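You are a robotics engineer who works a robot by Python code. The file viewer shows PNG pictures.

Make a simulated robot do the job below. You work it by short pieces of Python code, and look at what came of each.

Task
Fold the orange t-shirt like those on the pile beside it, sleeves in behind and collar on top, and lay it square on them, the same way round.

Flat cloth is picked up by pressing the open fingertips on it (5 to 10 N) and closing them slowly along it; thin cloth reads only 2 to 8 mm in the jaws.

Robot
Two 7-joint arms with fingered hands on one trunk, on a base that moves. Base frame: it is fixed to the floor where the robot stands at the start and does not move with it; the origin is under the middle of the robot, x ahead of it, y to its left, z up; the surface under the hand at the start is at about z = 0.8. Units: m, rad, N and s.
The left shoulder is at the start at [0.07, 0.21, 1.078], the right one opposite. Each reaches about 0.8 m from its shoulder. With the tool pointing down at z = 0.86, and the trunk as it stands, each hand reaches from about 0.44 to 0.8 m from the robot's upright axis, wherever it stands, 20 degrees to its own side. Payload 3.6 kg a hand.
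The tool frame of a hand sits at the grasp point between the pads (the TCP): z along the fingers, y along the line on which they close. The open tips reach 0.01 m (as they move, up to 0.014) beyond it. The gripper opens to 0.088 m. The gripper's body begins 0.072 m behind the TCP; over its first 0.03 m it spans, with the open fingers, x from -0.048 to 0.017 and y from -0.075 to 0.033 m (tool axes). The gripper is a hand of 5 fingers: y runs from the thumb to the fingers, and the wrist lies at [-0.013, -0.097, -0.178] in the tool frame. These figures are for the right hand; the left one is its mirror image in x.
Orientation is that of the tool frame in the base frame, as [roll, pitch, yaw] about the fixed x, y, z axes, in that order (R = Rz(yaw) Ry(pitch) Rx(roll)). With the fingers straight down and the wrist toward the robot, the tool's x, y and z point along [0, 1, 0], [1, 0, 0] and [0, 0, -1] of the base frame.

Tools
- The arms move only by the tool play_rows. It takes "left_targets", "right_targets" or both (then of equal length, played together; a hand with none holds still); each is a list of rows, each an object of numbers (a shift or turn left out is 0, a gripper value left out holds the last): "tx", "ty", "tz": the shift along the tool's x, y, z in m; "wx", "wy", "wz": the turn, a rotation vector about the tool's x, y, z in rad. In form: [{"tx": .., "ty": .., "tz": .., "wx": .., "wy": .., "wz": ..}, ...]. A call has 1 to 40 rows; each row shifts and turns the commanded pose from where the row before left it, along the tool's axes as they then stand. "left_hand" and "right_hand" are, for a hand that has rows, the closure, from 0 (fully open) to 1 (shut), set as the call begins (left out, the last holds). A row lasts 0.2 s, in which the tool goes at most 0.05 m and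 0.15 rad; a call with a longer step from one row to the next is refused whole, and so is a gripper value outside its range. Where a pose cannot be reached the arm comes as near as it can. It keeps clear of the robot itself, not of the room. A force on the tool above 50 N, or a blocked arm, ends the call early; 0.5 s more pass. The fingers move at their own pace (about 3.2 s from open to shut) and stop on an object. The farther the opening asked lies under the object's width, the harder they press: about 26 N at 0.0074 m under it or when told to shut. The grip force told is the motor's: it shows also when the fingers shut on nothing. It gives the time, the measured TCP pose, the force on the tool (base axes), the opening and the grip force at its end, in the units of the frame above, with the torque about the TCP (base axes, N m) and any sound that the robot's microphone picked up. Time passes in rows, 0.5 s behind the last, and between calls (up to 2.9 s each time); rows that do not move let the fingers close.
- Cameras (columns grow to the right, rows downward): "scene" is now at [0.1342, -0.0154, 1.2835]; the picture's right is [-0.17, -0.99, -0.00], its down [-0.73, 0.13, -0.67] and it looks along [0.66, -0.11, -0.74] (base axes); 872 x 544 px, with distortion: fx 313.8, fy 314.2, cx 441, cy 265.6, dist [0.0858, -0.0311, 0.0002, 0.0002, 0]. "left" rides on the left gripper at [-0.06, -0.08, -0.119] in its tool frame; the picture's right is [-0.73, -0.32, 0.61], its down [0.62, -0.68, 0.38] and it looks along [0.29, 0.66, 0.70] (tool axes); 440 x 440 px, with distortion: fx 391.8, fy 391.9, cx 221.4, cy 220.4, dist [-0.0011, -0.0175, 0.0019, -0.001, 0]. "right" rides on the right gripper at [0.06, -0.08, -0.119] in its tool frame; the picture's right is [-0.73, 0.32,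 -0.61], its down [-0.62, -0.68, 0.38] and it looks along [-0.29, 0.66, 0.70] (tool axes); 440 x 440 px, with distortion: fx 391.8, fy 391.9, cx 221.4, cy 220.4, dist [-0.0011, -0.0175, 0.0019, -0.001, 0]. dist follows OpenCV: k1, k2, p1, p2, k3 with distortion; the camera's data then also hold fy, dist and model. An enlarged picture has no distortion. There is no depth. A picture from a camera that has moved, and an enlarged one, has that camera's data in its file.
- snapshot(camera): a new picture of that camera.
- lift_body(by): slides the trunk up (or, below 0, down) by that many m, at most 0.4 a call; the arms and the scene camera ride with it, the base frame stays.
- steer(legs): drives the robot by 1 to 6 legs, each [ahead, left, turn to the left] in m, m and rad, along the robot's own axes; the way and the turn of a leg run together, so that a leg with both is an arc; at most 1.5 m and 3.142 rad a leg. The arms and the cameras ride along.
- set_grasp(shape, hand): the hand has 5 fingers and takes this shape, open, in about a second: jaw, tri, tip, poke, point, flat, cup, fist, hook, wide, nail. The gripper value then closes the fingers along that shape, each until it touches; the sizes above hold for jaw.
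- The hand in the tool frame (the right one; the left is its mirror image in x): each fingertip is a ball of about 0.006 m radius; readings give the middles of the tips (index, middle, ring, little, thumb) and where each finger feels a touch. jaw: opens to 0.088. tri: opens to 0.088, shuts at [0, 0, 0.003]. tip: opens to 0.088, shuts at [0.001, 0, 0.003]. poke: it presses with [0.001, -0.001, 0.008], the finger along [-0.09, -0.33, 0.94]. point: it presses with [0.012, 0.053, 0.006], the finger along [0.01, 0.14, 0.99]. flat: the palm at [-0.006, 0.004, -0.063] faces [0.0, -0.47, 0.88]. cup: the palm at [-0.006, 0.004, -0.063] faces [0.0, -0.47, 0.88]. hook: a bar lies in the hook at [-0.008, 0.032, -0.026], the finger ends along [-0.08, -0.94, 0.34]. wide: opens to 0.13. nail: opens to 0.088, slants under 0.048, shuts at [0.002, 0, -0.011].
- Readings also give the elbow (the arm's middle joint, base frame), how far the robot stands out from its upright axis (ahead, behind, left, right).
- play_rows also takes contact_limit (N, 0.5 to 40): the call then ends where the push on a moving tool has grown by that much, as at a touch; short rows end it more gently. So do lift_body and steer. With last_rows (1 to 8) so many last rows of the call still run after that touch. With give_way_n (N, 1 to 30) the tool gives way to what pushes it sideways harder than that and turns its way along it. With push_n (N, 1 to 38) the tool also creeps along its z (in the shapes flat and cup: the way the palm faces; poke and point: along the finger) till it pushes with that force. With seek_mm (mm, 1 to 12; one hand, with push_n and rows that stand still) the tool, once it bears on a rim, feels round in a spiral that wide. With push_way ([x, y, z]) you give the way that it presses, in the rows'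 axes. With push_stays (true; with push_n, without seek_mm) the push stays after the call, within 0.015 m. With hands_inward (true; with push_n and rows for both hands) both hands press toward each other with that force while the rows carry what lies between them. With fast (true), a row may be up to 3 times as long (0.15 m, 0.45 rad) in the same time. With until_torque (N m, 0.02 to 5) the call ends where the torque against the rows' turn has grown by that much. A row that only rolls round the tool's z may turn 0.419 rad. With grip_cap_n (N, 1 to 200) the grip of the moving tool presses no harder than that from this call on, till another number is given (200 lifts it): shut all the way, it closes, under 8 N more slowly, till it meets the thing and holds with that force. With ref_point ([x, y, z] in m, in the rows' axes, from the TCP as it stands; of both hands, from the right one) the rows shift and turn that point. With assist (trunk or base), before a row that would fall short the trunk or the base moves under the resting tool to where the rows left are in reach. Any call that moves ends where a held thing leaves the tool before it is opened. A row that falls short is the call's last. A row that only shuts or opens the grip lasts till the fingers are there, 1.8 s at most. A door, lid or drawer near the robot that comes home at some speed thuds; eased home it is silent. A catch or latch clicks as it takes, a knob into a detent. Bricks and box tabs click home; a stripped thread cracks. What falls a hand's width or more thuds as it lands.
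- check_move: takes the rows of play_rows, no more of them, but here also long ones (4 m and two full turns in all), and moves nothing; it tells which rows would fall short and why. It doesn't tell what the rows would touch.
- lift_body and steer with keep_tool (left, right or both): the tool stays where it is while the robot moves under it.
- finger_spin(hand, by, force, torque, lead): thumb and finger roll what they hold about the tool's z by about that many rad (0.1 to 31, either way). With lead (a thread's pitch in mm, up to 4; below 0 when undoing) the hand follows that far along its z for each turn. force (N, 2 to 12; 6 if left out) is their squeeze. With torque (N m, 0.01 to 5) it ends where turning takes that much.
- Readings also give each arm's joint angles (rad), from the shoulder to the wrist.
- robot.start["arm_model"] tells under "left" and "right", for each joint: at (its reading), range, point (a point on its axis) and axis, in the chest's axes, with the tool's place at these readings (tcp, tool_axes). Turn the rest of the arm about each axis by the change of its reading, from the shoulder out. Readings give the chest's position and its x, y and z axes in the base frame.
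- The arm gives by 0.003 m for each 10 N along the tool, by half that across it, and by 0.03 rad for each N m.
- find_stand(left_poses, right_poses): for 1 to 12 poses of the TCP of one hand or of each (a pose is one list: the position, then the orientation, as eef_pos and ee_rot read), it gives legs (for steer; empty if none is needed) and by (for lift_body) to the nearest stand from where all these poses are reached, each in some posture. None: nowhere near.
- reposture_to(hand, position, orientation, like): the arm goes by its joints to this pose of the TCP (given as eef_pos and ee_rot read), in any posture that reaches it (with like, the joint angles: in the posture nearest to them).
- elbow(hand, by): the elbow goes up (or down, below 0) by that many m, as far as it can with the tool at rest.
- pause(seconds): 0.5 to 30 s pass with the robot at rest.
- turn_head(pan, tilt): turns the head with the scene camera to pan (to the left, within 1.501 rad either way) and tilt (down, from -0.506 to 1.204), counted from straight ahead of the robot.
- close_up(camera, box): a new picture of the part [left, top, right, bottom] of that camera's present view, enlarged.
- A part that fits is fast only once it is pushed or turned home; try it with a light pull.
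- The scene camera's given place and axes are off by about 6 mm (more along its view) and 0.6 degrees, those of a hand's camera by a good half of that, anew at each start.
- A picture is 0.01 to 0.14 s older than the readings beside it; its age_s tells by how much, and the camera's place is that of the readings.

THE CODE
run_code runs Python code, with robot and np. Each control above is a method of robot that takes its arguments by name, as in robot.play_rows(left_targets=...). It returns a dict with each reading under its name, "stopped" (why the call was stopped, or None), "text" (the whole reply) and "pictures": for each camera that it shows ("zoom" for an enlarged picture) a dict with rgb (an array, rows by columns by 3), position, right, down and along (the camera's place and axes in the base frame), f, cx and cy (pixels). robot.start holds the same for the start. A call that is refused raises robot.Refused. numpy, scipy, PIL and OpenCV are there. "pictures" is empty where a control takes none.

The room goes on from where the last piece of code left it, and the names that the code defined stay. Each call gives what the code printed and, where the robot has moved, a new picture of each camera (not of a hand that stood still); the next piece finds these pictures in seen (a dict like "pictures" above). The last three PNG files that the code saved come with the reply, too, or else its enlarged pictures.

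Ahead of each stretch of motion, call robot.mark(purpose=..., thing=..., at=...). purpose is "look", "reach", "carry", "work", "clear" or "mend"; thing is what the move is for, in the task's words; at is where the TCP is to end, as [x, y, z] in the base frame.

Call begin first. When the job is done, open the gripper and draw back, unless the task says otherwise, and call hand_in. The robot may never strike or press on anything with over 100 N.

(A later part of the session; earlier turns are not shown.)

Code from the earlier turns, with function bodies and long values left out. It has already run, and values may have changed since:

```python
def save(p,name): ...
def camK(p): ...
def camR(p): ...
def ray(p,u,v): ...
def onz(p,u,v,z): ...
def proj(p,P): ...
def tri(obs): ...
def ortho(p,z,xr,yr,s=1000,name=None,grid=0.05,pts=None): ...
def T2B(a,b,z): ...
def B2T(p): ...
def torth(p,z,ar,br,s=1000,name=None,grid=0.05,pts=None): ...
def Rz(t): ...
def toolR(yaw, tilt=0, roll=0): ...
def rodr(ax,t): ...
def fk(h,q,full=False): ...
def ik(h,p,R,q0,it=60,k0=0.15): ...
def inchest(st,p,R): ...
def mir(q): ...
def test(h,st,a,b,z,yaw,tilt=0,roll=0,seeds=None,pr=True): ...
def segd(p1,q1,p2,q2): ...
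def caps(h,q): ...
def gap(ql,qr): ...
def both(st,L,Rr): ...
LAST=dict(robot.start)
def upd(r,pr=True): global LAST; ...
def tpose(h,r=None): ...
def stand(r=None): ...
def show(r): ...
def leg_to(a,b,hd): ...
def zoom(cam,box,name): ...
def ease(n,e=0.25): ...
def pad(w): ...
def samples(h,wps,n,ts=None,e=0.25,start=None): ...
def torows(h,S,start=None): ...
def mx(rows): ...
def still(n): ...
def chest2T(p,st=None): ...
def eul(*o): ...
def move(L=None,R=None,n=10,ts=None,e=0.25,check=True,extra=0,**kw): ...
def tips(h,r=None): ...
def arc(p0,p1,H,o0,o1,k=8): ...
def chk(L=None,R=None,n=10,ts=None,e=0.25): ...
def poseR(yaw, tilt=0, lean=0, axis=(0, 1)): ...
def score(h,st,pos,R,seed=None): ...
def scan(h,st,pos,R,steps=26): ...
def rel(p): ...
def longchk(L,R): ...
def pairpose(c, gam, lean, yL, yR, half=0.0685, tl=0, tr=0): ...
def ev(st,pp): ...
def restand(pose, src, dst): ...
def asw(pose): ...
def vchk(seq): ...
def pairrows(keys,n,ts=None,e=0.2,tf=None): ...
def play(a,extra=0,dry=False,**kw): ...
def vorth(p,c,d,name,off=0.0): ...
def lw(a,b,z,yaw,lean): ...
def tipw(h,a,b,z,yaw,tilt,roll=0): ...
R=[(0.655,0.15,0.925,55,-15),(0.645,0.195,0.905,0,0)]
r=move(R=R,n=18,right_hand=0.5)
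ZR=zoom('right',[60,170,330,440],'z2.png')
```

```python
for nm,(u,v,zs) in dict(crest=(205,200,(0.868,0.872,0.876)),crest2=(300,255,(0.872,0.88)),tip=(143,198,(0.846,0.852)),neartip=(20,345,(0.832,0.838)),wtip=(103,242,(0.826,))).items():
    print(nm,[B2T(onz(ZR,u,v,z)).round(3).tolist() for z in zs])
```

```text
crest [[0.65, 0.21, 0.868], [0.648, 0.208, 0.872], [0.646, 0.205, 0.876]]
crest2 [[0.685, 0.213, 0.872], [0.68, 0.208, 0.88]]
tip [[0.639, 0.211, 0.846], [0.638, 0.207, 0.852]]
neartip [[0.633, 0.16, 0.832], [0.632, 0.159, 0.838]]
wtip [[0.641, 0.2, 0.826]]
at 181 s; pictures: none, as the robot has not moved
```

```python
r=move(R=[(0.655,0.208,0.878,0,0),(0.657,0.209,0.850,0,0)],n=7,e=0.3)
r=upd(robot.play_rows(right_targets=still(10),right_hand=1.0))
print(r['right_fingertips'])
ZR=zoom('right',[90,170,340,420],'z2.png')
```

```text
t 183.0 stopped None stand [  0.435  -0.268 -12.188   1.238]
  l [0.276, 0.379, 0.95, -2.504, -22.379, 0.124] F [0.1, -0.4, 0.6] w 0.0871 g 0.0 q [1.64, 0.73, -2.0, 1.22, 1.59, -1.03, 0.69]
  r [0.657, 0.21, 0.855, -0.084, 0.721, -0.287] F [-0.5, -0.2, 11.1] w 0.0436 g 0.0 q [1.26, 0.71, -1.86, 1.83, 0.48, -0.93, 1.39]
t 187.3 stopped None stand [  0.435  -0.268 -12.188   1.238]
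  l [0.277, 0.379, 0.95, -2.504, -22.379, 0.124] F [-0.1, -0.2, 0.9] w 0.0871 g 0.0 q [1.64, 0.73, -2.0, 1.22, 1.58, -1.03, 0.69]
  r [0.657, 0.21, 0.853, -0.087, 0.206, -0.115] F [0.1, -1.0, 7.0] w 0.0 g 25.6 q [1.26, 0.7, -1.86, 1.82, 0.5, -0.93, 1.38]
[[0.0048, 0.0026, 0.0047], [-0.0054, 0.004, 0.004], [-0.0236, 0.013, -0.0017], [-0.0362, 0.0006, -0.0108], [0.0006, -0.0082, 0.0027]]
at 187 s; pictures: scene, right, z2.png
```

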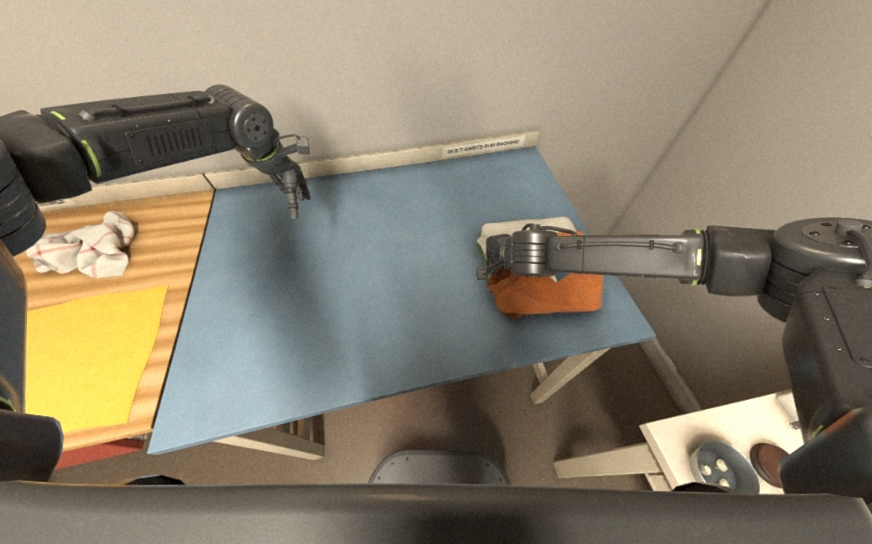

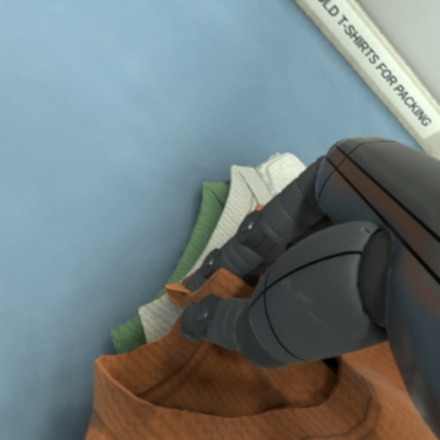

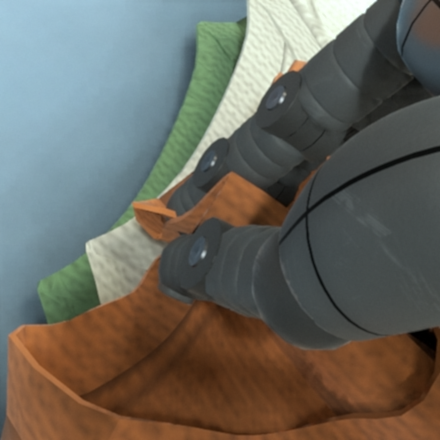

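```python
import time
print(tpose('left'),tpose('right'),stand())
from PIL import Image
r=robot.snapshot(camera='scene'); ps=r['pictures']['scene']; Image.fromarray(ps['rgb']).save('s.png')
r=robot.snapshot(camera='right'); pr=r['pictures']['right']; Image.fromarray(pr['rgb']).save('r.png')
r=robot.snapshot(camera='left'); pl=r['pictures']['left']; Image.fromarray(pl['rgb']).save('l.png')
```

```text
[  0.27666974   0.37937726   0.9498      -2.5039097  -22.37926338
   0.12392513] [ 0.65681534  0.20965377  0.8531     -0.08696228  0.20584348 -0.1145923 ] (np.float64(0.43545886010779744), np.float64(-0.26817537387615914), np.float64(-12.188453063844927), 1.2376)
at 187 s; pictures: s.png, r.png, l.png
```

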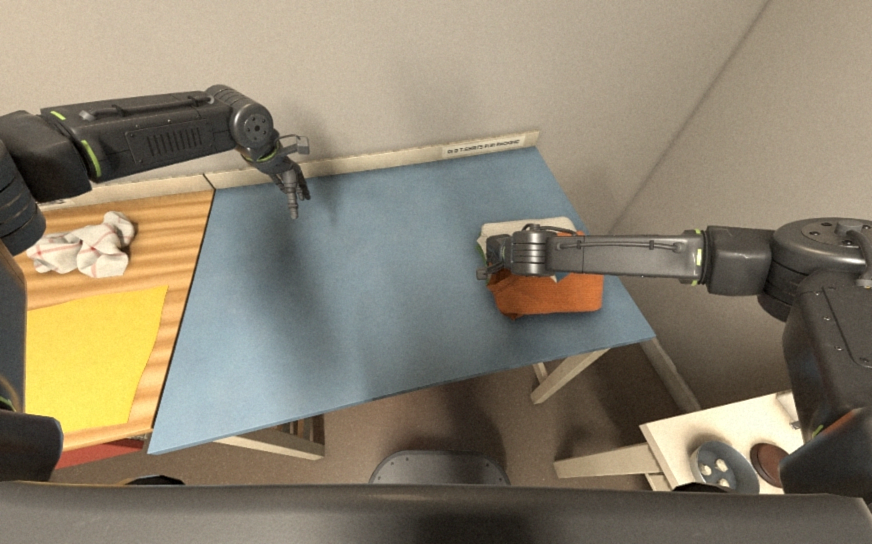

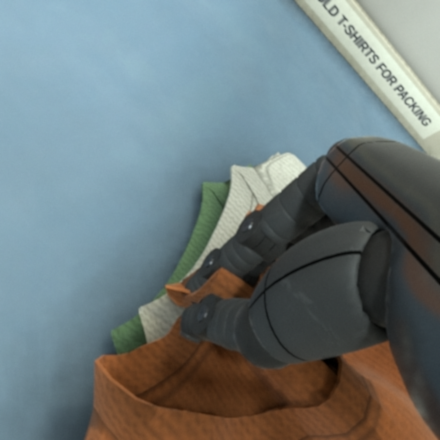

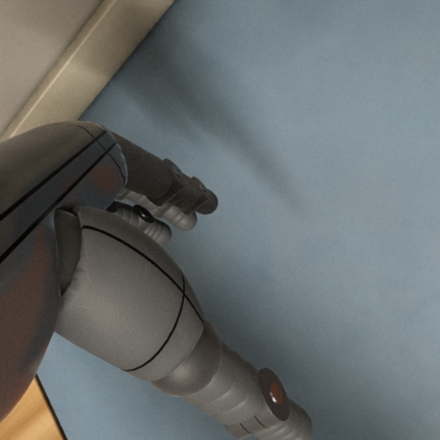

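```python
z=zoom('right',[120,220,300,400],'z1.png')
z=zoom('scene',[455,195,635,335],'z2.png')
print(LAST['text'])
```

```text
t: 187.3
left_eef_pos: [0.753, -0.1775, 0.9498]
left_ee_rot: [-2.751, -0.002, 1.254]
left_force: [-0.1, -0.2, 0.9]
left_mean force: [-0.18, -0.23, 0.69]
left_moment: [0.08, -0.04, 0.01]
left_gripper_width: 0.0871
left_grasp_force: 0.0
left_shape: jaw
left_fingertips: [[-0.0047, 0.0473, 0.0027], [0.0093, 0.0498, 0.0031], [0.0226, 0.05, 0.0002], [0.036, 0.0473, -0.0155], [-0.0001, -0.0494, 0.0011]]
left_joint angles: [1.642, 0.728, -1.997, 1.22, 1.585, -1.033, 0.689]
left_elbow: [0.545, 0.047, 1.243]
right_eef_pos: [0.4873, -0.498, 0.8531]
right_ee_rot: [3.138, 0.002, 1.297]
right_force: [0.1, -1.0, 7.0]
right_mean force: [0.71, -0.19, 8.32]
right_moment: [-0.14, -0.06, -0.05]
right_gripper_width: 0.0
right_grasp_force: 25.6
right_shape: jaw
right_fingertips: [[0.0048, 0.0026, 0.0047], [-0.0054, 0.004, 0.004], [-0.0236, 0.013, -0.0017], [-0.0362, 0.0006, -0.0108], [0.0006, -0.0082, 0.0027]]
right_joint angles: [1.264, 0.705, -1.857, 1.822, 0.496, -0.929, 1.381]
right_elbow: [0.175, -0.642, 1.154]
right joints allow a turn about the tool's z of: [2.094, -0.698]
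trunk travel left (down, up): [-0.774, 0.166]
robot x, y, heading: [0.0866, -0.1563, -0.485]
stands out: [0.68, 0.27, 0.47, 0.46]
chest position: [0.0847, -0.1568, 1.2376]
chest axes: [[0.8864, -0.463, -0.0027], [0.463, 0.8864, -0.0003], [0.0025, -0.001, 1.0]]
head pan, tilt: [0.0, 0.977]
at 187 s; pictures: z1.png, z2.png
```

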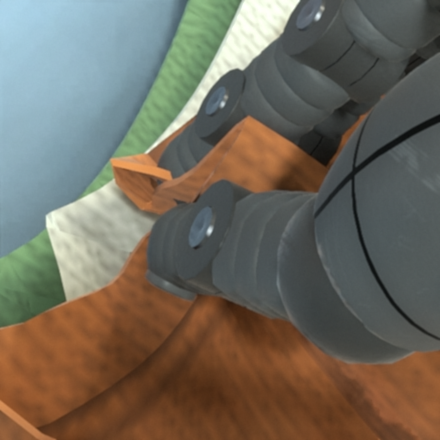

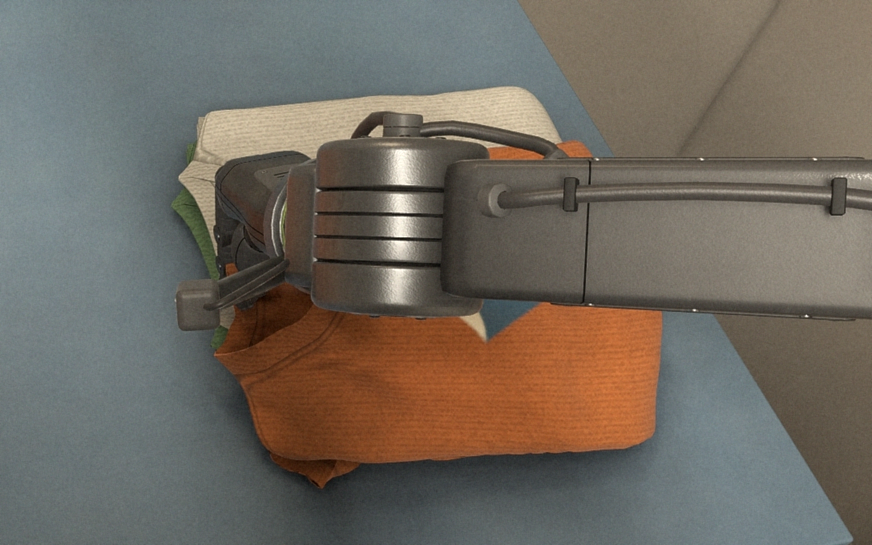

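```python
robot.mark(purpose="mend", thing="orange t-shirt", at=[float(x) for x in T2B(0.80,0.215,1.03)])
Rw=[(0.665,0.21,0.885,0,0),(0.695,0.212,0.94,0,0)]
Lw=[(0.36,0.30,0.95,-12,-14),(0.45,0.21,0.94,-22,-6)]
chk(L=Lw,R=Rw,n=10)
r=move(L=Lw,R=Rw,n=10)
print(tpose('left'),tpose('right'))
z=zoom('scene',[440,170,660,345],'z2.png')
```

```text
[(np.float64(0.031), np.float64(0.058)), (np.float64(0.012), np.float64(0.002))] ['every row is in reach']
t 190.7 stopped None stand [  0.435  -0.268 -12.188   1.239]
  l [0.45, 0.211, 0.94, -22.013, -6.107, 0.173] F [0.2, 0.2, 0.2] w 0.0871 g 0.1 q [1.67, 0.63, -2.06, 2.05, 0.83, -1.05, 1.53]
  r [0.695, 0.212, 0.937, -0.202, 0.023, 0.0] F [-0.7, 0.3, -0.5] w 0.0 g 25.6 q [1.46, 0.86, -1.84, 1.95, 0.73, -0.96, 1.22]
[  0.45024097   0.21063809   0.9398     -22.01326592  -6.10728159
   0.17286847] [ 6.94877019e-01  2.11663337e-01  9.36900000e-01 -2.01965531e-01
  2.33392301e-02  2.48480834e-17]
at 191 s; pictures: scene, right, left, z2.png
```

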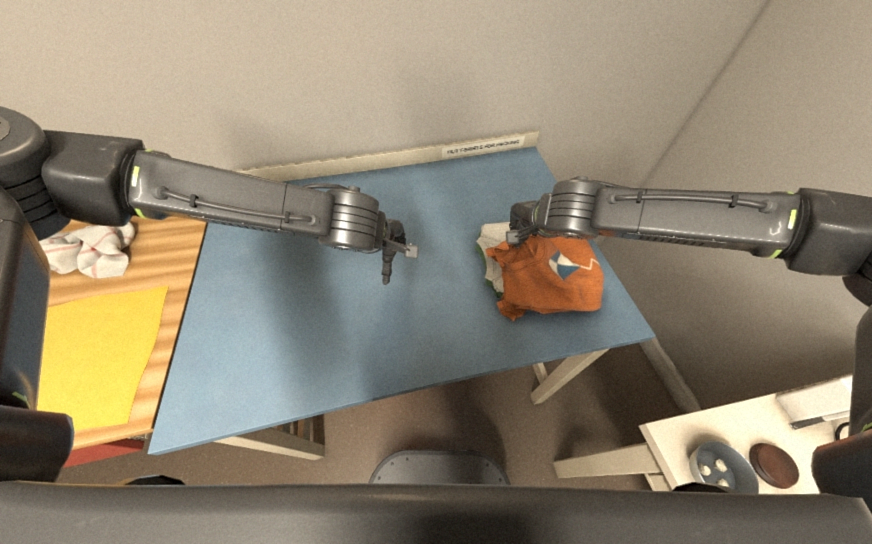

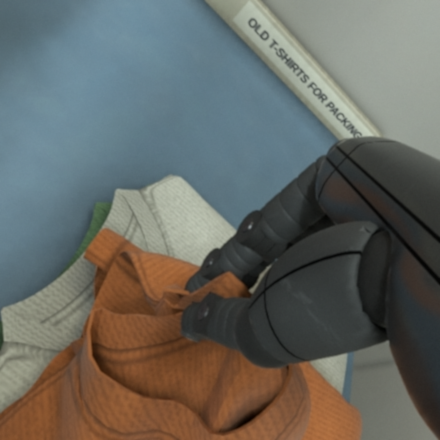

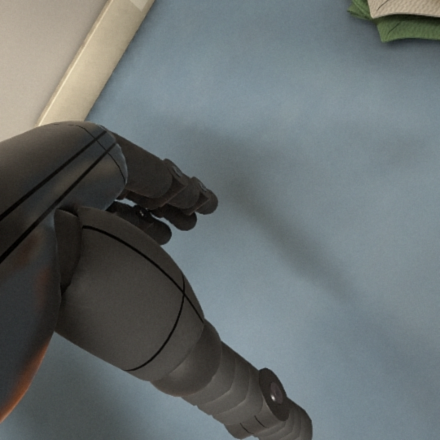

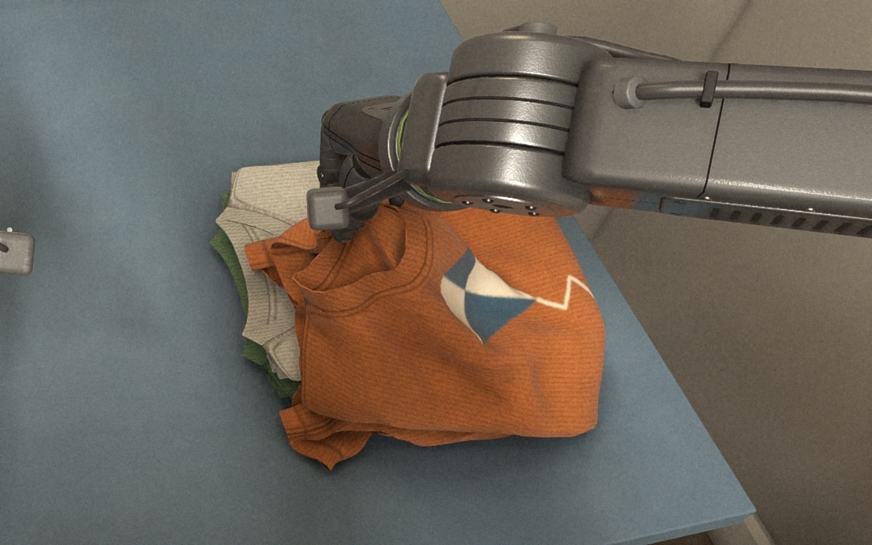

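```python
Rw=[(0.745,0.214,0.995,0,3),(0.83,0.218,1.05,0,8)]
Lw=[(0.51,0.165,0.93,-28,-2),(0.57,0.12,0.92,-34,2)]
chk(L=Lw,R=Rw,n=10)
r=move(L=Lw,R=Rw,n=10)
z=zoom('scene',[440,170,660,345],'z2.png')
```

```text
[(np.float64(0.019), np.float64(0.032)), (np.float64(0.023), np.float64(0.02))] ['every row is in reach']
t 194.0 stopped None stand [  0.435  -0.268 -12.188   1.238]
  l [0.571, 0.12, 0.92, -33.601, 2.097, -0.115] F [0.1, 0.1, 0.2] w 0.0871 g 0.1 q [1.52, 0.26, -2.02, 2.08, 0.55, -1.24, 1.76]
  r [0.83, 0.219, 1.049, 0.298, 7.826, 0.116] F [-0.7, -0.1, 0.2] w 0.0 g 25.6 q [1.68, 1.2, -1.78, 1.92, 1.08, -0.8, 0.72]
at 194 s; pictures: scene, right, left, z2.png
```

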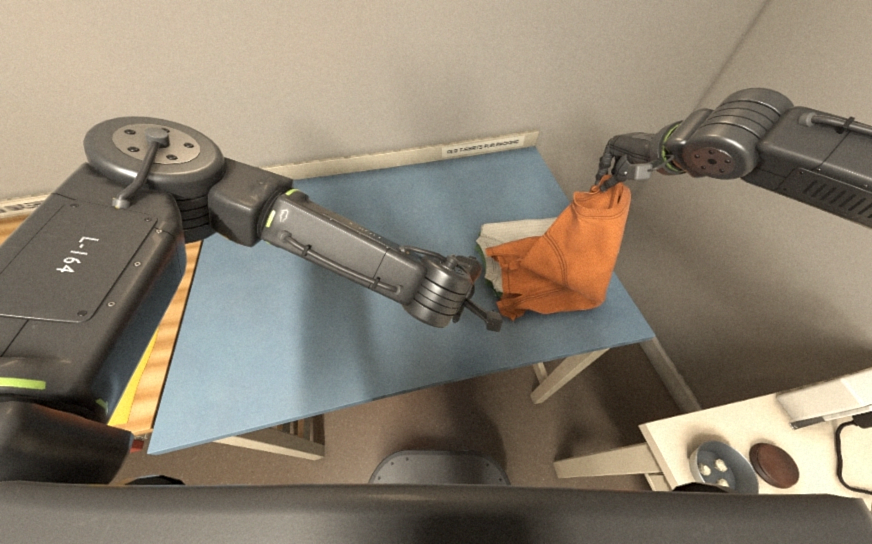

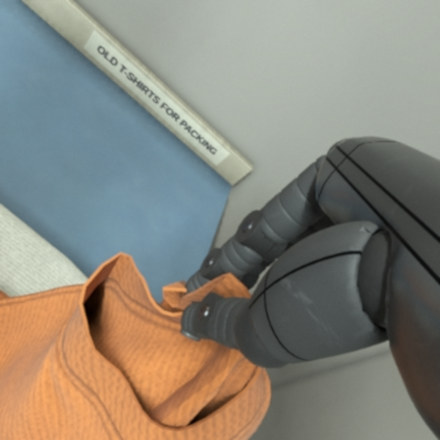

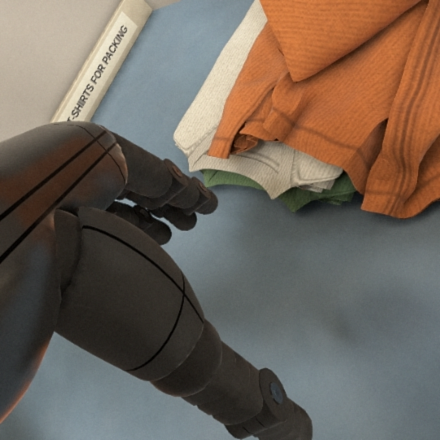

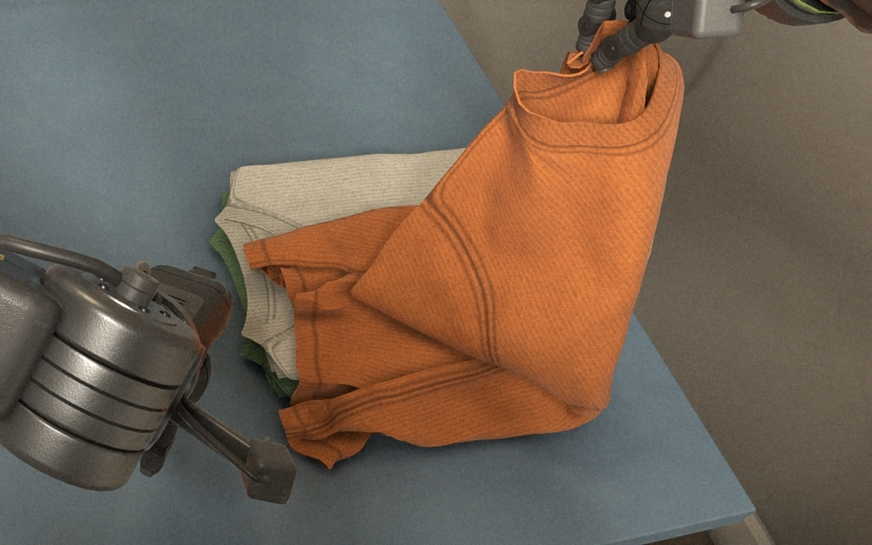

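```python
z1=zoom('left',[280,60,440,240],'z1.png')
z2=zoom('scene',[470,255,570,335],'z2.png')
z3=zoom('left',[160,0,440,240],'z3.png')
```

```text
at 194 s; pictures: z1.png, z2.png, z3.png
```

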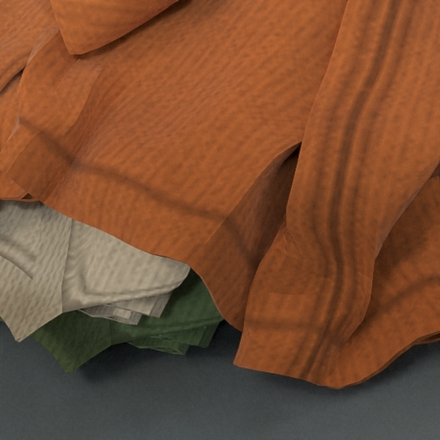

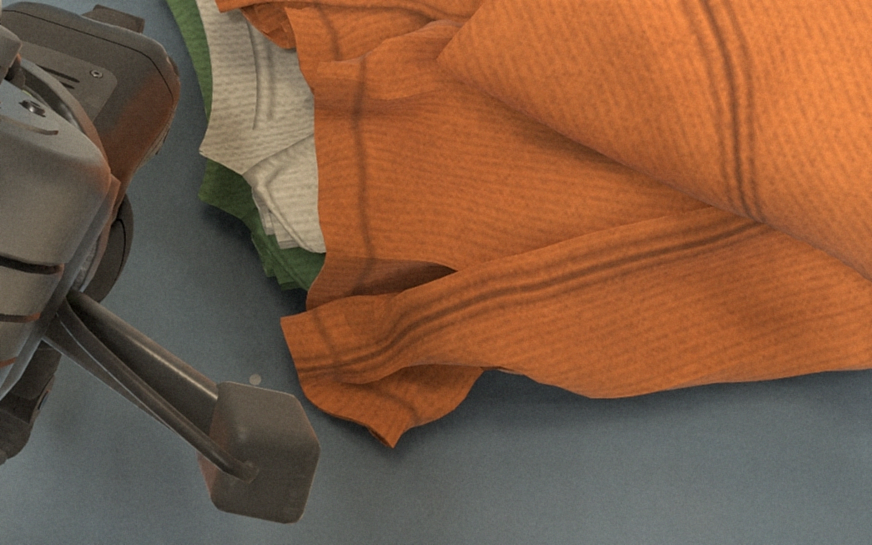

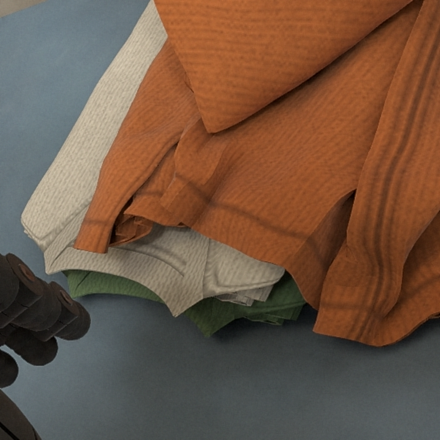

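```python
for nm,a,b in [('flap inner corner',(235,363),(281,319)),('seam end',(310,381),(299,378)),('notch',(301,143),(457,270)),('green collar tip',(66,372),(198,198)),('white collar tip',(19,341),(199,153)),('sleeve tip',(73,54),(437,63)),('hem on pile edge',(190,266),(326,255))]:
    X,e=tri([(z1,*a),(z2,*b)]);print(nm,np.round(B2T(X),3),np.round(e,4))
print(np.round(B2T(onz(z2,392,447,0.803)),3),np.round(B2T(onz(z2,480,370,0.803)),3),np.round(B2T(onz(z2,590,398,0.81)),3),np.round(B2T(onz(z2,870,370,0.81)),3))
torth(z2,0.81,(0.6,0.85),(0.05,0.28),s=3000,name='o.png',grid=0.02);
```

```text
flap inner corner [0.634 0.112 0.87 ] [0.0014 0.0014]
seam end [0.62  0.076 0.912] [0.0002 0.0002]
notch [0.691 0.121 0.863] [0.0007 0.0007]
green collar tip [0.633 0.175 0.836] [0.0025 0.0025]
white collar tip [0.634 0.184 0.849] [0.0024 0.0024]
sleeve tip [0.704 0.182 0.881] [0.0005 0.0005]
hem on pile edge [0.651 0.126 0.877] [0.001 0.001]
[0.673 0.093 0.803] [0.71  0.113 0.803] [0.738 0.093 0.81 ] [0.829 0.084 0.81 ]
at 194 s; pictures: o.png
```

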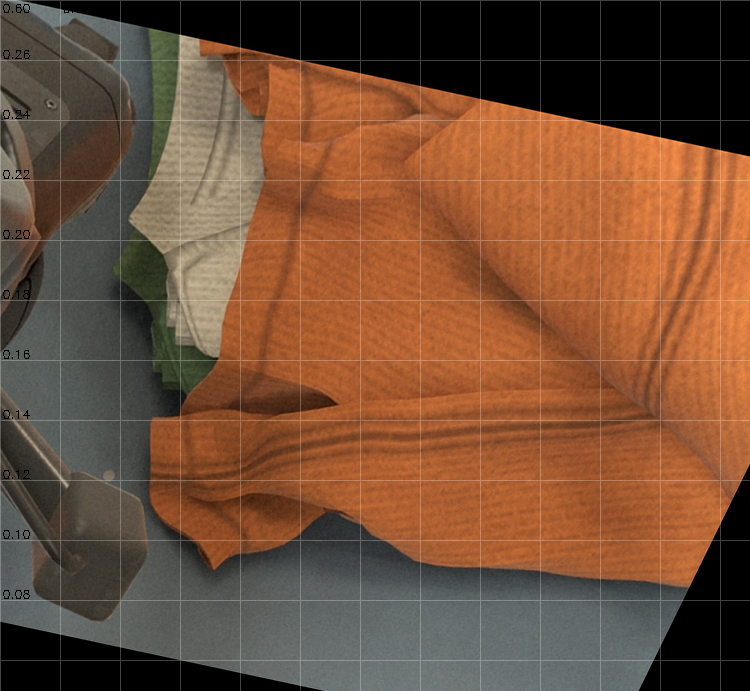

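```python
Rw=[(0.79,0.228,1.15,0,18),(0.74,0.245,1.27,0,32),(0.68,0.265,1.37,0,43),(0.56,0.29,1.41,0,48)]
Lw=[(0.48,0.13,0.945,-28,2),(0.38,0.14,0.96,-20,2),(0.28,0.15,0.97,-12,2),(0.20,0.16,0.97,-5,2)]
chk(L=Lw,R=Rw,n=22)
for st in [stand(),(0.32,-0.27,0,1.238),(0.32,-0.27,0,1.30)]:
    for pos,o in [((0.56,0.29,1.41),(0,48)),((0.40,0.29,1.41),(0,48)),((0.30,0.29,1.36),(10,48)),((0.5,0.29,1.15),(0,25)),((0.55,0.29,1.0),(0,10))]:
        m,q=scan('right',st,pos,poseR(*o));print(np.round(st,2),pos,o,round(m,2),np.round(q,2))
```

```text
[(np.float64(0.022), np.float64(0.032)), (np.float64(0.03), np.float64(0.052))] ['left hand would fall short: row 13, 14, 16 (row 13: joint 4 at its end (1 is at the shoulder); short by 0.009 m and 0.017 rad; another posture of the arm reaches the last pose; with assist the robot looks for a place from which the rows are in reach)']
[  0.44  -0.27 -12.19   1.24] (0.56, 0.29, 1.41) (0, 48) 0.46 [ 2.49  0.45 -1.95  1.83  0.85 -0.96  1.61]
[  0.44  -0.27 -12.19   1.24] (0.4, 0.29, 1.41) (0, 48) 0.35 [ 2.54 -0.02 -1.91  1.54  1.   -1.06  1.73]
[  0.44  -0.27 -12.19   1.24] (0.3, 0.29, 1.36) (10, 48) 0.23 [ 2.17 -0.17 -1.62  1.42  0.68 -1.18  1.59]
[  0.44  -0.27 -12.19   1.24] (0.5, 0.29, 1.15) (0, 25) 0.4 [ 2.17  0.2  -2.11  1.88  0.8  -1.01  1.89]
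[  0.44  -0.27 -12.19   1.24] (0.55, 0.29, 1.0) (0, 10) 0.46 [ 1.8   0.31 -2.11  1.75  0.75 -0.93  1.68]
[ 0.32 -0.27  0.    1.24] (0.56, 0.29, 1.41) (0, 48) 0.42 [ 2.49  1.07 -1.91  2.01  0.87 -1.    1.21]
[ 0.32 -0.27  0.    1.24] (0.4, 0.29, 1.41) (0, 48) 0.3 [ 2.61  0.55 -2.05  1.94  0.89 -1.12  1.66]
[ 0.32 -0.27  0.    1.24] (0.3, 0.29, 1.36) (10, 48) 0.39 [ 2.57  0.31 -2.12  1.92  0.77 -1.    1.92]
[ 0.32 -0.27  0.    1.24] (0.5, 0.29, 1.15) (0, 25) 0.34 [ 2.14  0.91 -2.12  2.17  0.66 -1.07  1.6 ]
[ 0.32 -0.27  0.    1.24] (0.55, 0.29, 1.0) (0, 10) 0.5 [ 1.71  1.   -2.01  1.98  0.65 -0.92  1.41]
[ 0.32 -0.27  0.    1.3 ] (0.56, 0.29, 1.41) (0, 48) 0.37 [ 2.56  1.09 -2.17  2.15  0.66 -0.94  1.44]
[ 0.32 -0.27  0.    1.3 ] (0.4, 0.29, 1.41) (0, 48) 0.3 [ 2.66  0.48 -2.26  2.08  0.75 -1.08  1.95]
[ 0.32 -0.27  0.    1.3 ] (0.3, 0.29, 1.36) (10, 48) 0.34 [ 2.52  0.26 -2.21  2.02  0.61 -1.07  2.13]
[ 0.32 -0.27  0.    1.3 ] (0.5, 0.29, 1.15) (0, 25) 0.34 [ 1.97  0.91 -2.15  2.17  0.45 -1.08  1.72]
[ 0.32 -0.27  0.    1.3 ] (0.55, 0.29, 1.0) (0, 10) 0.53 [ 1.47  0.98 -1.92  1.91  0.47 -0.88  1.47]
at 194 s; pictures: scene
```

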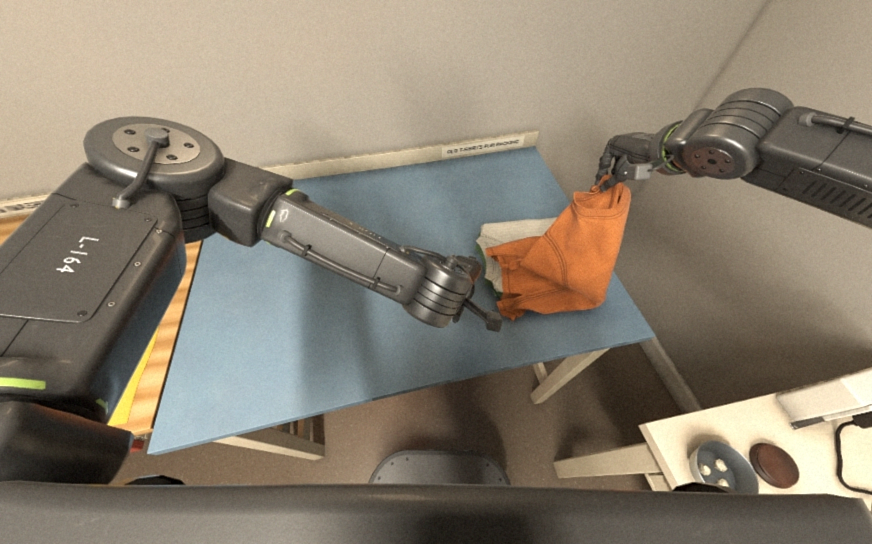

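```python
Rw=[(0.79,0.228,1.15,0,18),(0.745,0.245,1.27,0,32),(0.68,0.265,1.375,0,43),(0.54,0.29,1.42,0,48)]
Lw=[(0.48,0.16,0.945,-28,2),(0.38,0.19,0.96,-20,0),(0.27,0.21,0.97,-12,0),(0.17,0.22,0.97,-5,0)]
chk(L=Lw,R=Rw,n=24)
robot.mark(purpose="mend", thing="orange t-shirt", at=[float(x) for x in T2B(0.54,0.29,1.42)])
r=move(L=Lw,R=Rw,n=24)
```

```text
[(np.float64(0.022), np.float64(0.032)), (np.float64(0.029), np.float64(0.05))] ['every row is in reach']
t 200.1 stopped None stand [  0.435  -0.268 -12.188   1.238]
  l [0.169, 0.222, 0.969, -5.474, -0.091, -0.286] F [0.0, 0.0, 0.2] w 0.0871 g 0.1 q [1.78, 1.59, -2.11, 2.23, 0.8, -0.91, 1.05]
  r [0.54, 0.29, 1.421, -0.133, 47.704, -0.17] F [-0.6, 0.1, -0.4] w 0.0 g 26.2 q [2.12, 0.44, -1.46, 1.78, 0.74, -1.25, 1.31]
at 200 s; pictures: scene, right, left
```

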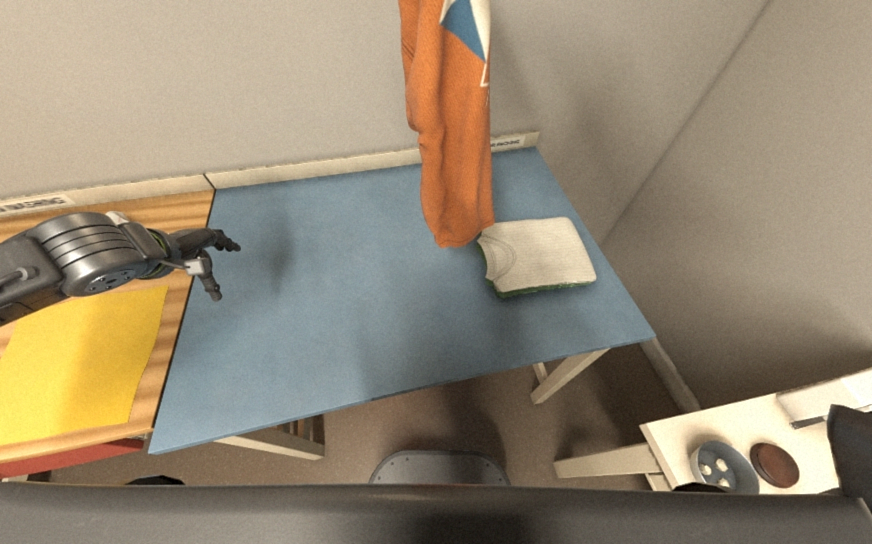

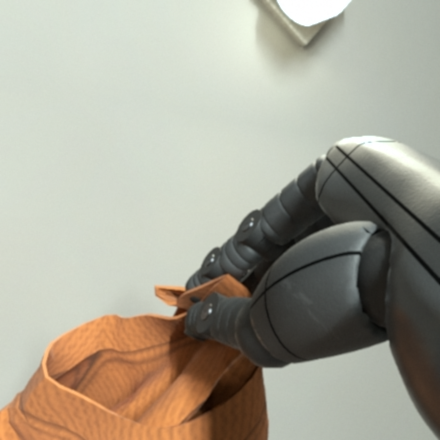

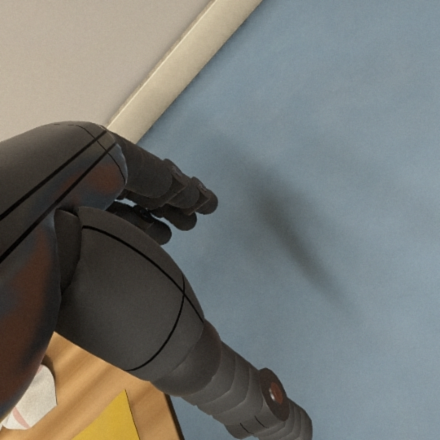

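```python
z1=zoom('scene',[300,0,600,270],'z1.png')
z2=zoom('scene',[455,195,635,315],'z2.png')
torth(z2,0.83,(0.58,0.94),(0.1,0.4),s=2400,name='o.png',grid=0.02);
```

```text
at 201 s; pictures: z1.png, z2.png, o.png
```

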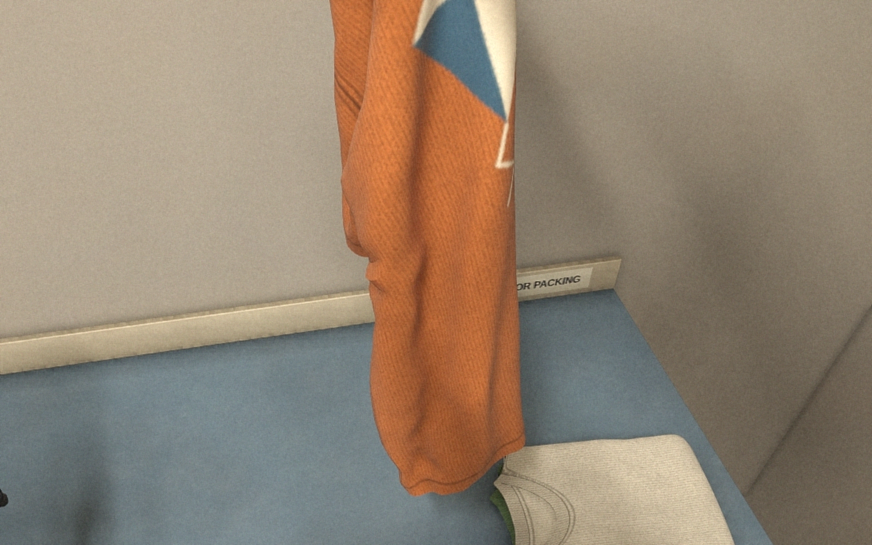

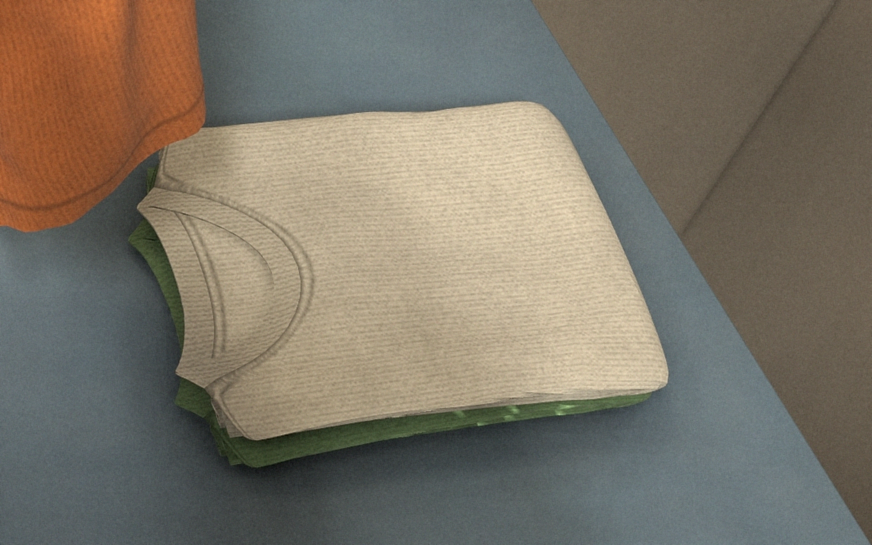

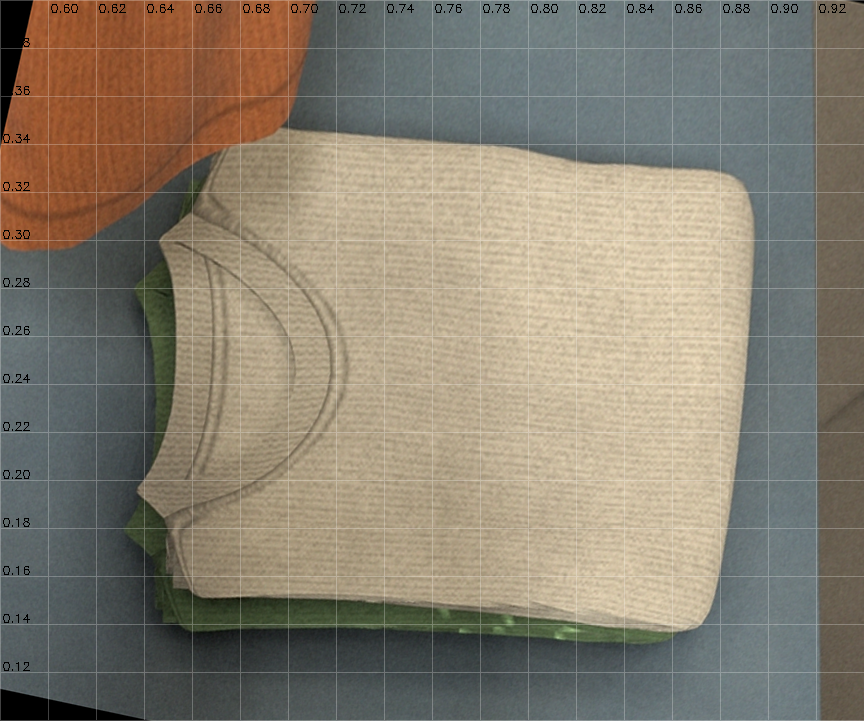

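```python
leg=leg_to(0.32,-0.27,0);print(leg)
robot.mark(purpose="mend", thing="orange t-shirt", at=[float(x) for x in T2B(0.305,0.30,1.42)])
r=upd(robot.steer(legs=[leg]))
z1=zoom('scene',[300,0,600,270],'z1.png')
```

```text
[-0.014098442991633927, 0.11482904671034067, 0.2127286366888846]
t 203.3 stopped None stand [ 0.32  -0.279  0.302  1.238]
  l [-0.042, 0.153, 0.97, 6.616, -0.206, -0.172] F [-0.1, 0.2, 0.1] w 0.0871 g 0.0 q [1.78, 1.59, -2.11, 2.23, 0.8, -0.91, 1.05]
  r [0.306, 0.298, 1.42, 12.008, 47.704, -0.085] F [-0.4, -0.4, -1.0] w 0.0 g 25.7 q [2.12, 0.44, -1.46, 1.78, 0.74, -1.25, 1.31]
at 204 s; pictures: scene, right, left, z1.png
```

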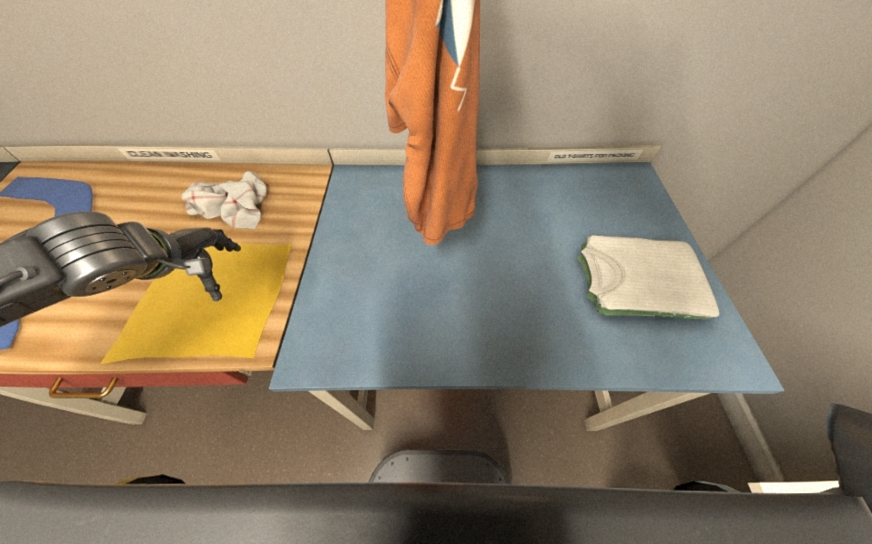

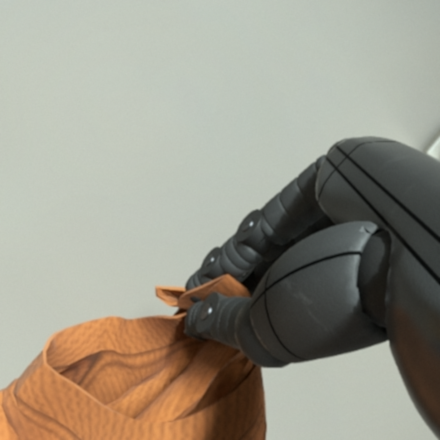

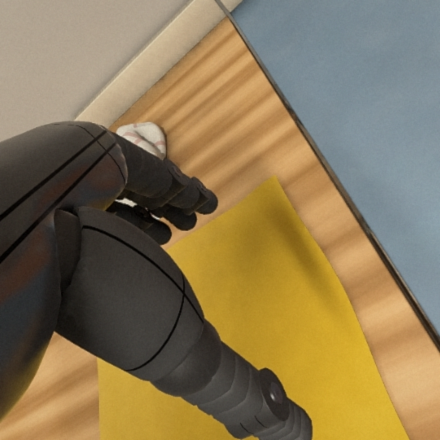

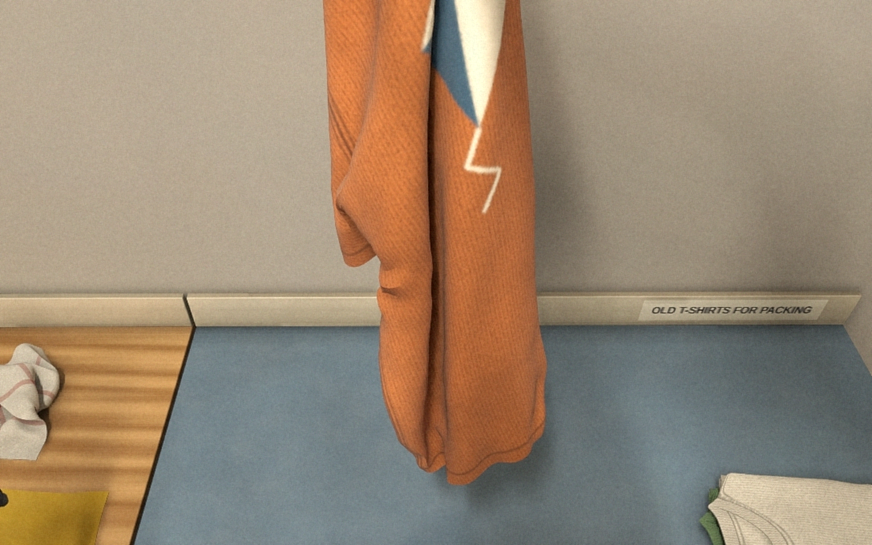

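```python
z1=zoom('scene',[330,90,550,270],'z1.png')
z2=zoom('scene',[330,0,550,180],'z2.png')
```

```text
at 207 s; pictures: z1.png, z2.png
```

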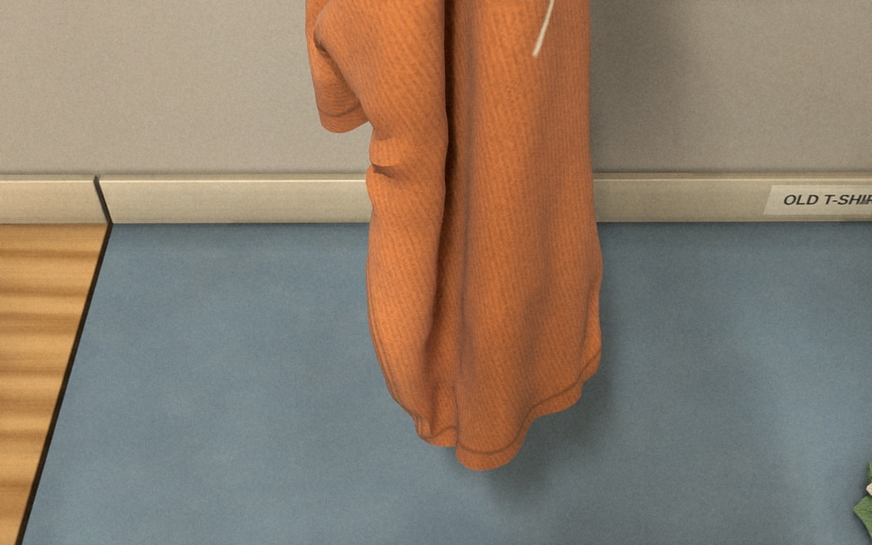

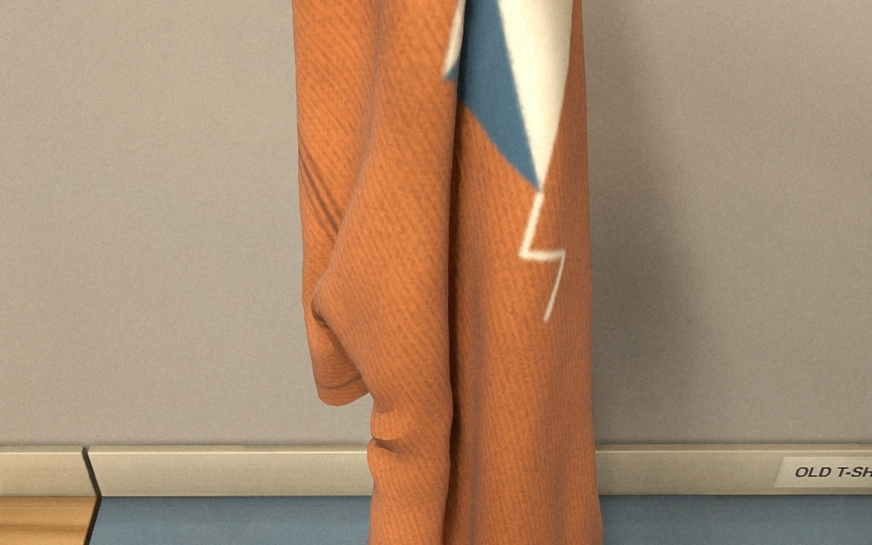

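```python
Rw=[(0.24,0.297,1.415,42,46),(0.165,0.295,1.40,72,43)]
chk(R=Rw,n=16)
R2=[(0.165,0.295,1.40,72,43),(0.19,0.295,1.34,74,42),(0.28,0.295,1.25,74,38),(0.40,0.295,1.11,70,32),(0.51,0.295,0.98,62,26),(0.575,0.295,0.89,55,20)]
print([l for l in robot.check_move(right_targets=torows('right',[pad(w) for w in R2]))['text'].split('\n') if 'fingertips' not in l])
robot.mark(purpose="mend", thing="orange t-shirt", at=[float(x) for x in T2B(0.165,0.295,1.40)])
r=move(R=Rw,n=16,extra=3)
z1=zoom('scene',[220,0,520,270],'z1.png')
```

```text
[(np.float64(0.012), np.float64(0.087))] ['every row is in reach']
['every row is in reach']
t 211.8 stopped None stand [ 0.32  -0.279  0.302  1.239]
  l [-0.044, 0.153, 0.969, 6.673, -0.091, -0.286] F [0.0, -0.1, 0.1] w 0.0871 g 0.0 q [1.78, 1.59, -2.11, 2.24, 0.79, -0.91, 1.05]
  r [0.163, 0.295, 1.4, 71.593, 43.292, 0.079] F [1.5, -1.6, 0.2] w 0.0 g 25.2 q [1.79, 0.17, -1.13, 1.16, 1.9, -0.72, -0.26]
at 212 s; pictures: scene, right, z1.png
```

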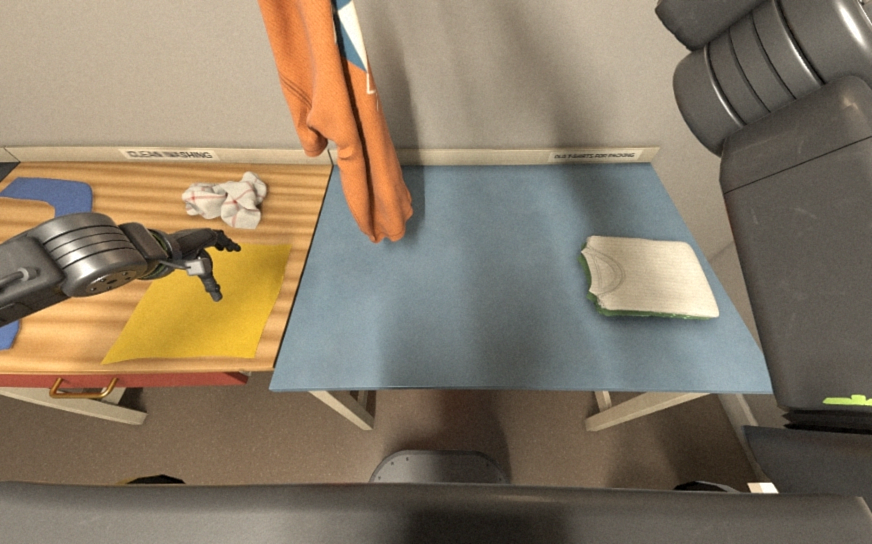

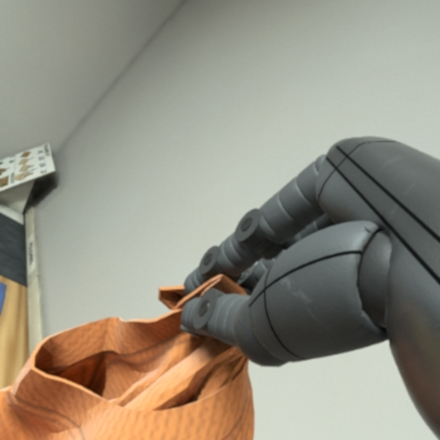

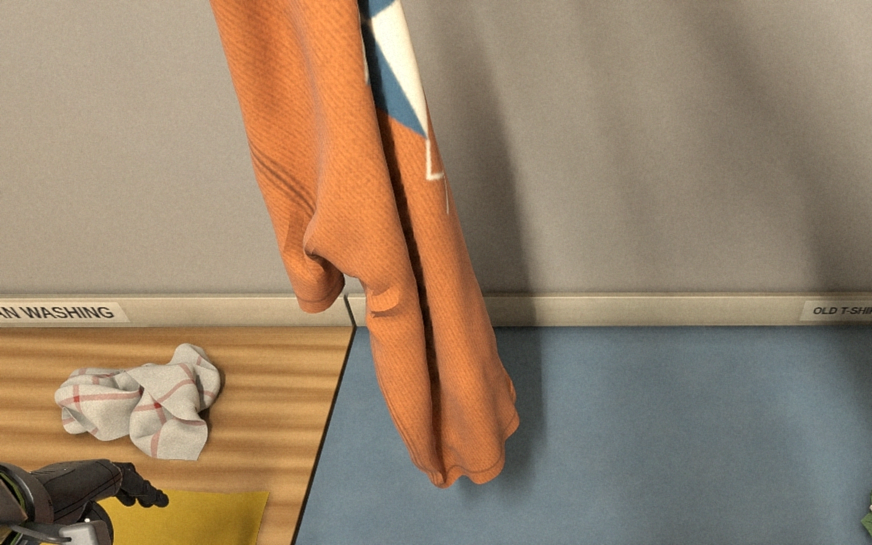

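```python
z1=zoom('scene',[260,80,460,260],'z1.png')
print(LAST['text'])
```

```text
t: 211.8
left_eef_pos: [0.6206, 0.1919, 0.9694]
left_ee_rot: [-3.14, 0.005, 1.415]
left_force: [0.0, -0.1, 0.1]
left_mean force: [-0.17, 0.05, 0.02]
left_moment: [0.02, 0.01, -0.01]
left_gripper_width: 0.0871
left_grasp_force: 0.0
left_shape: jaw
left_fingertips: [[-0.0047, 0.0473, 0.0027], [0.0093, 0.0498, 0.0031], [0.0226, 0.05, 0.0002], [0.036, 0.0473, -0.0155], [-0.0001, -0.0494, 0.0011]]
left_joint angles: [1.778, 1.59, -2.108, 2.236, 0.792, -0.909, 1.051]
left_elbow: [0.336, 0.43, 1.228]
right_eef_pos: [0.7018, -0.0456, 1.4001]
right_ee_rot: [2.386, -0.001, 2.549]
right_force: [1.5, -1.6, 0.2]
right_mean force: [1.61, -1.58, 0.34]
right_moment: [-0.03, 0.06, 0.25]
right_gripper_width: 0.0
right_grasp_force: 25.2
right_shape: jaw
right_fingertips: [[0.0059, 0.0037, 0.0038], [-0.0101, 0.0036, 0.0033], [-0.0227, 0.0001, -0.0017], [-0.0355, -0.0007, -0.0116], [0.001, -0.0077, 0.0032]]
right_joint angles: [1.794, 0.169, -1.131, 1.162, 1.897, -0.716, -0.265]
right_elbow: [0.401, -0.37, 1.319]
right joints allow a turn about the tool's z of: [2.094, -0.698]
trunk travel left (down, up): [-0.774, 0.166]
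robot x, y, heading: [0.1076, -0.0425, -0.267]
stands out: [0.62, 0.27, 0.58, 0.31]
chest position: [0.114, -0.0441, 1.2386]
chest axes: [[0.9641, -0.2654, -0.0026], [0.2654, 0.9641, -0.0015], [0.0029, 0.0007, 1.0]]
head pan, tilt: [0.0, 0.977]
at 213 s; pictures: z1.png
```

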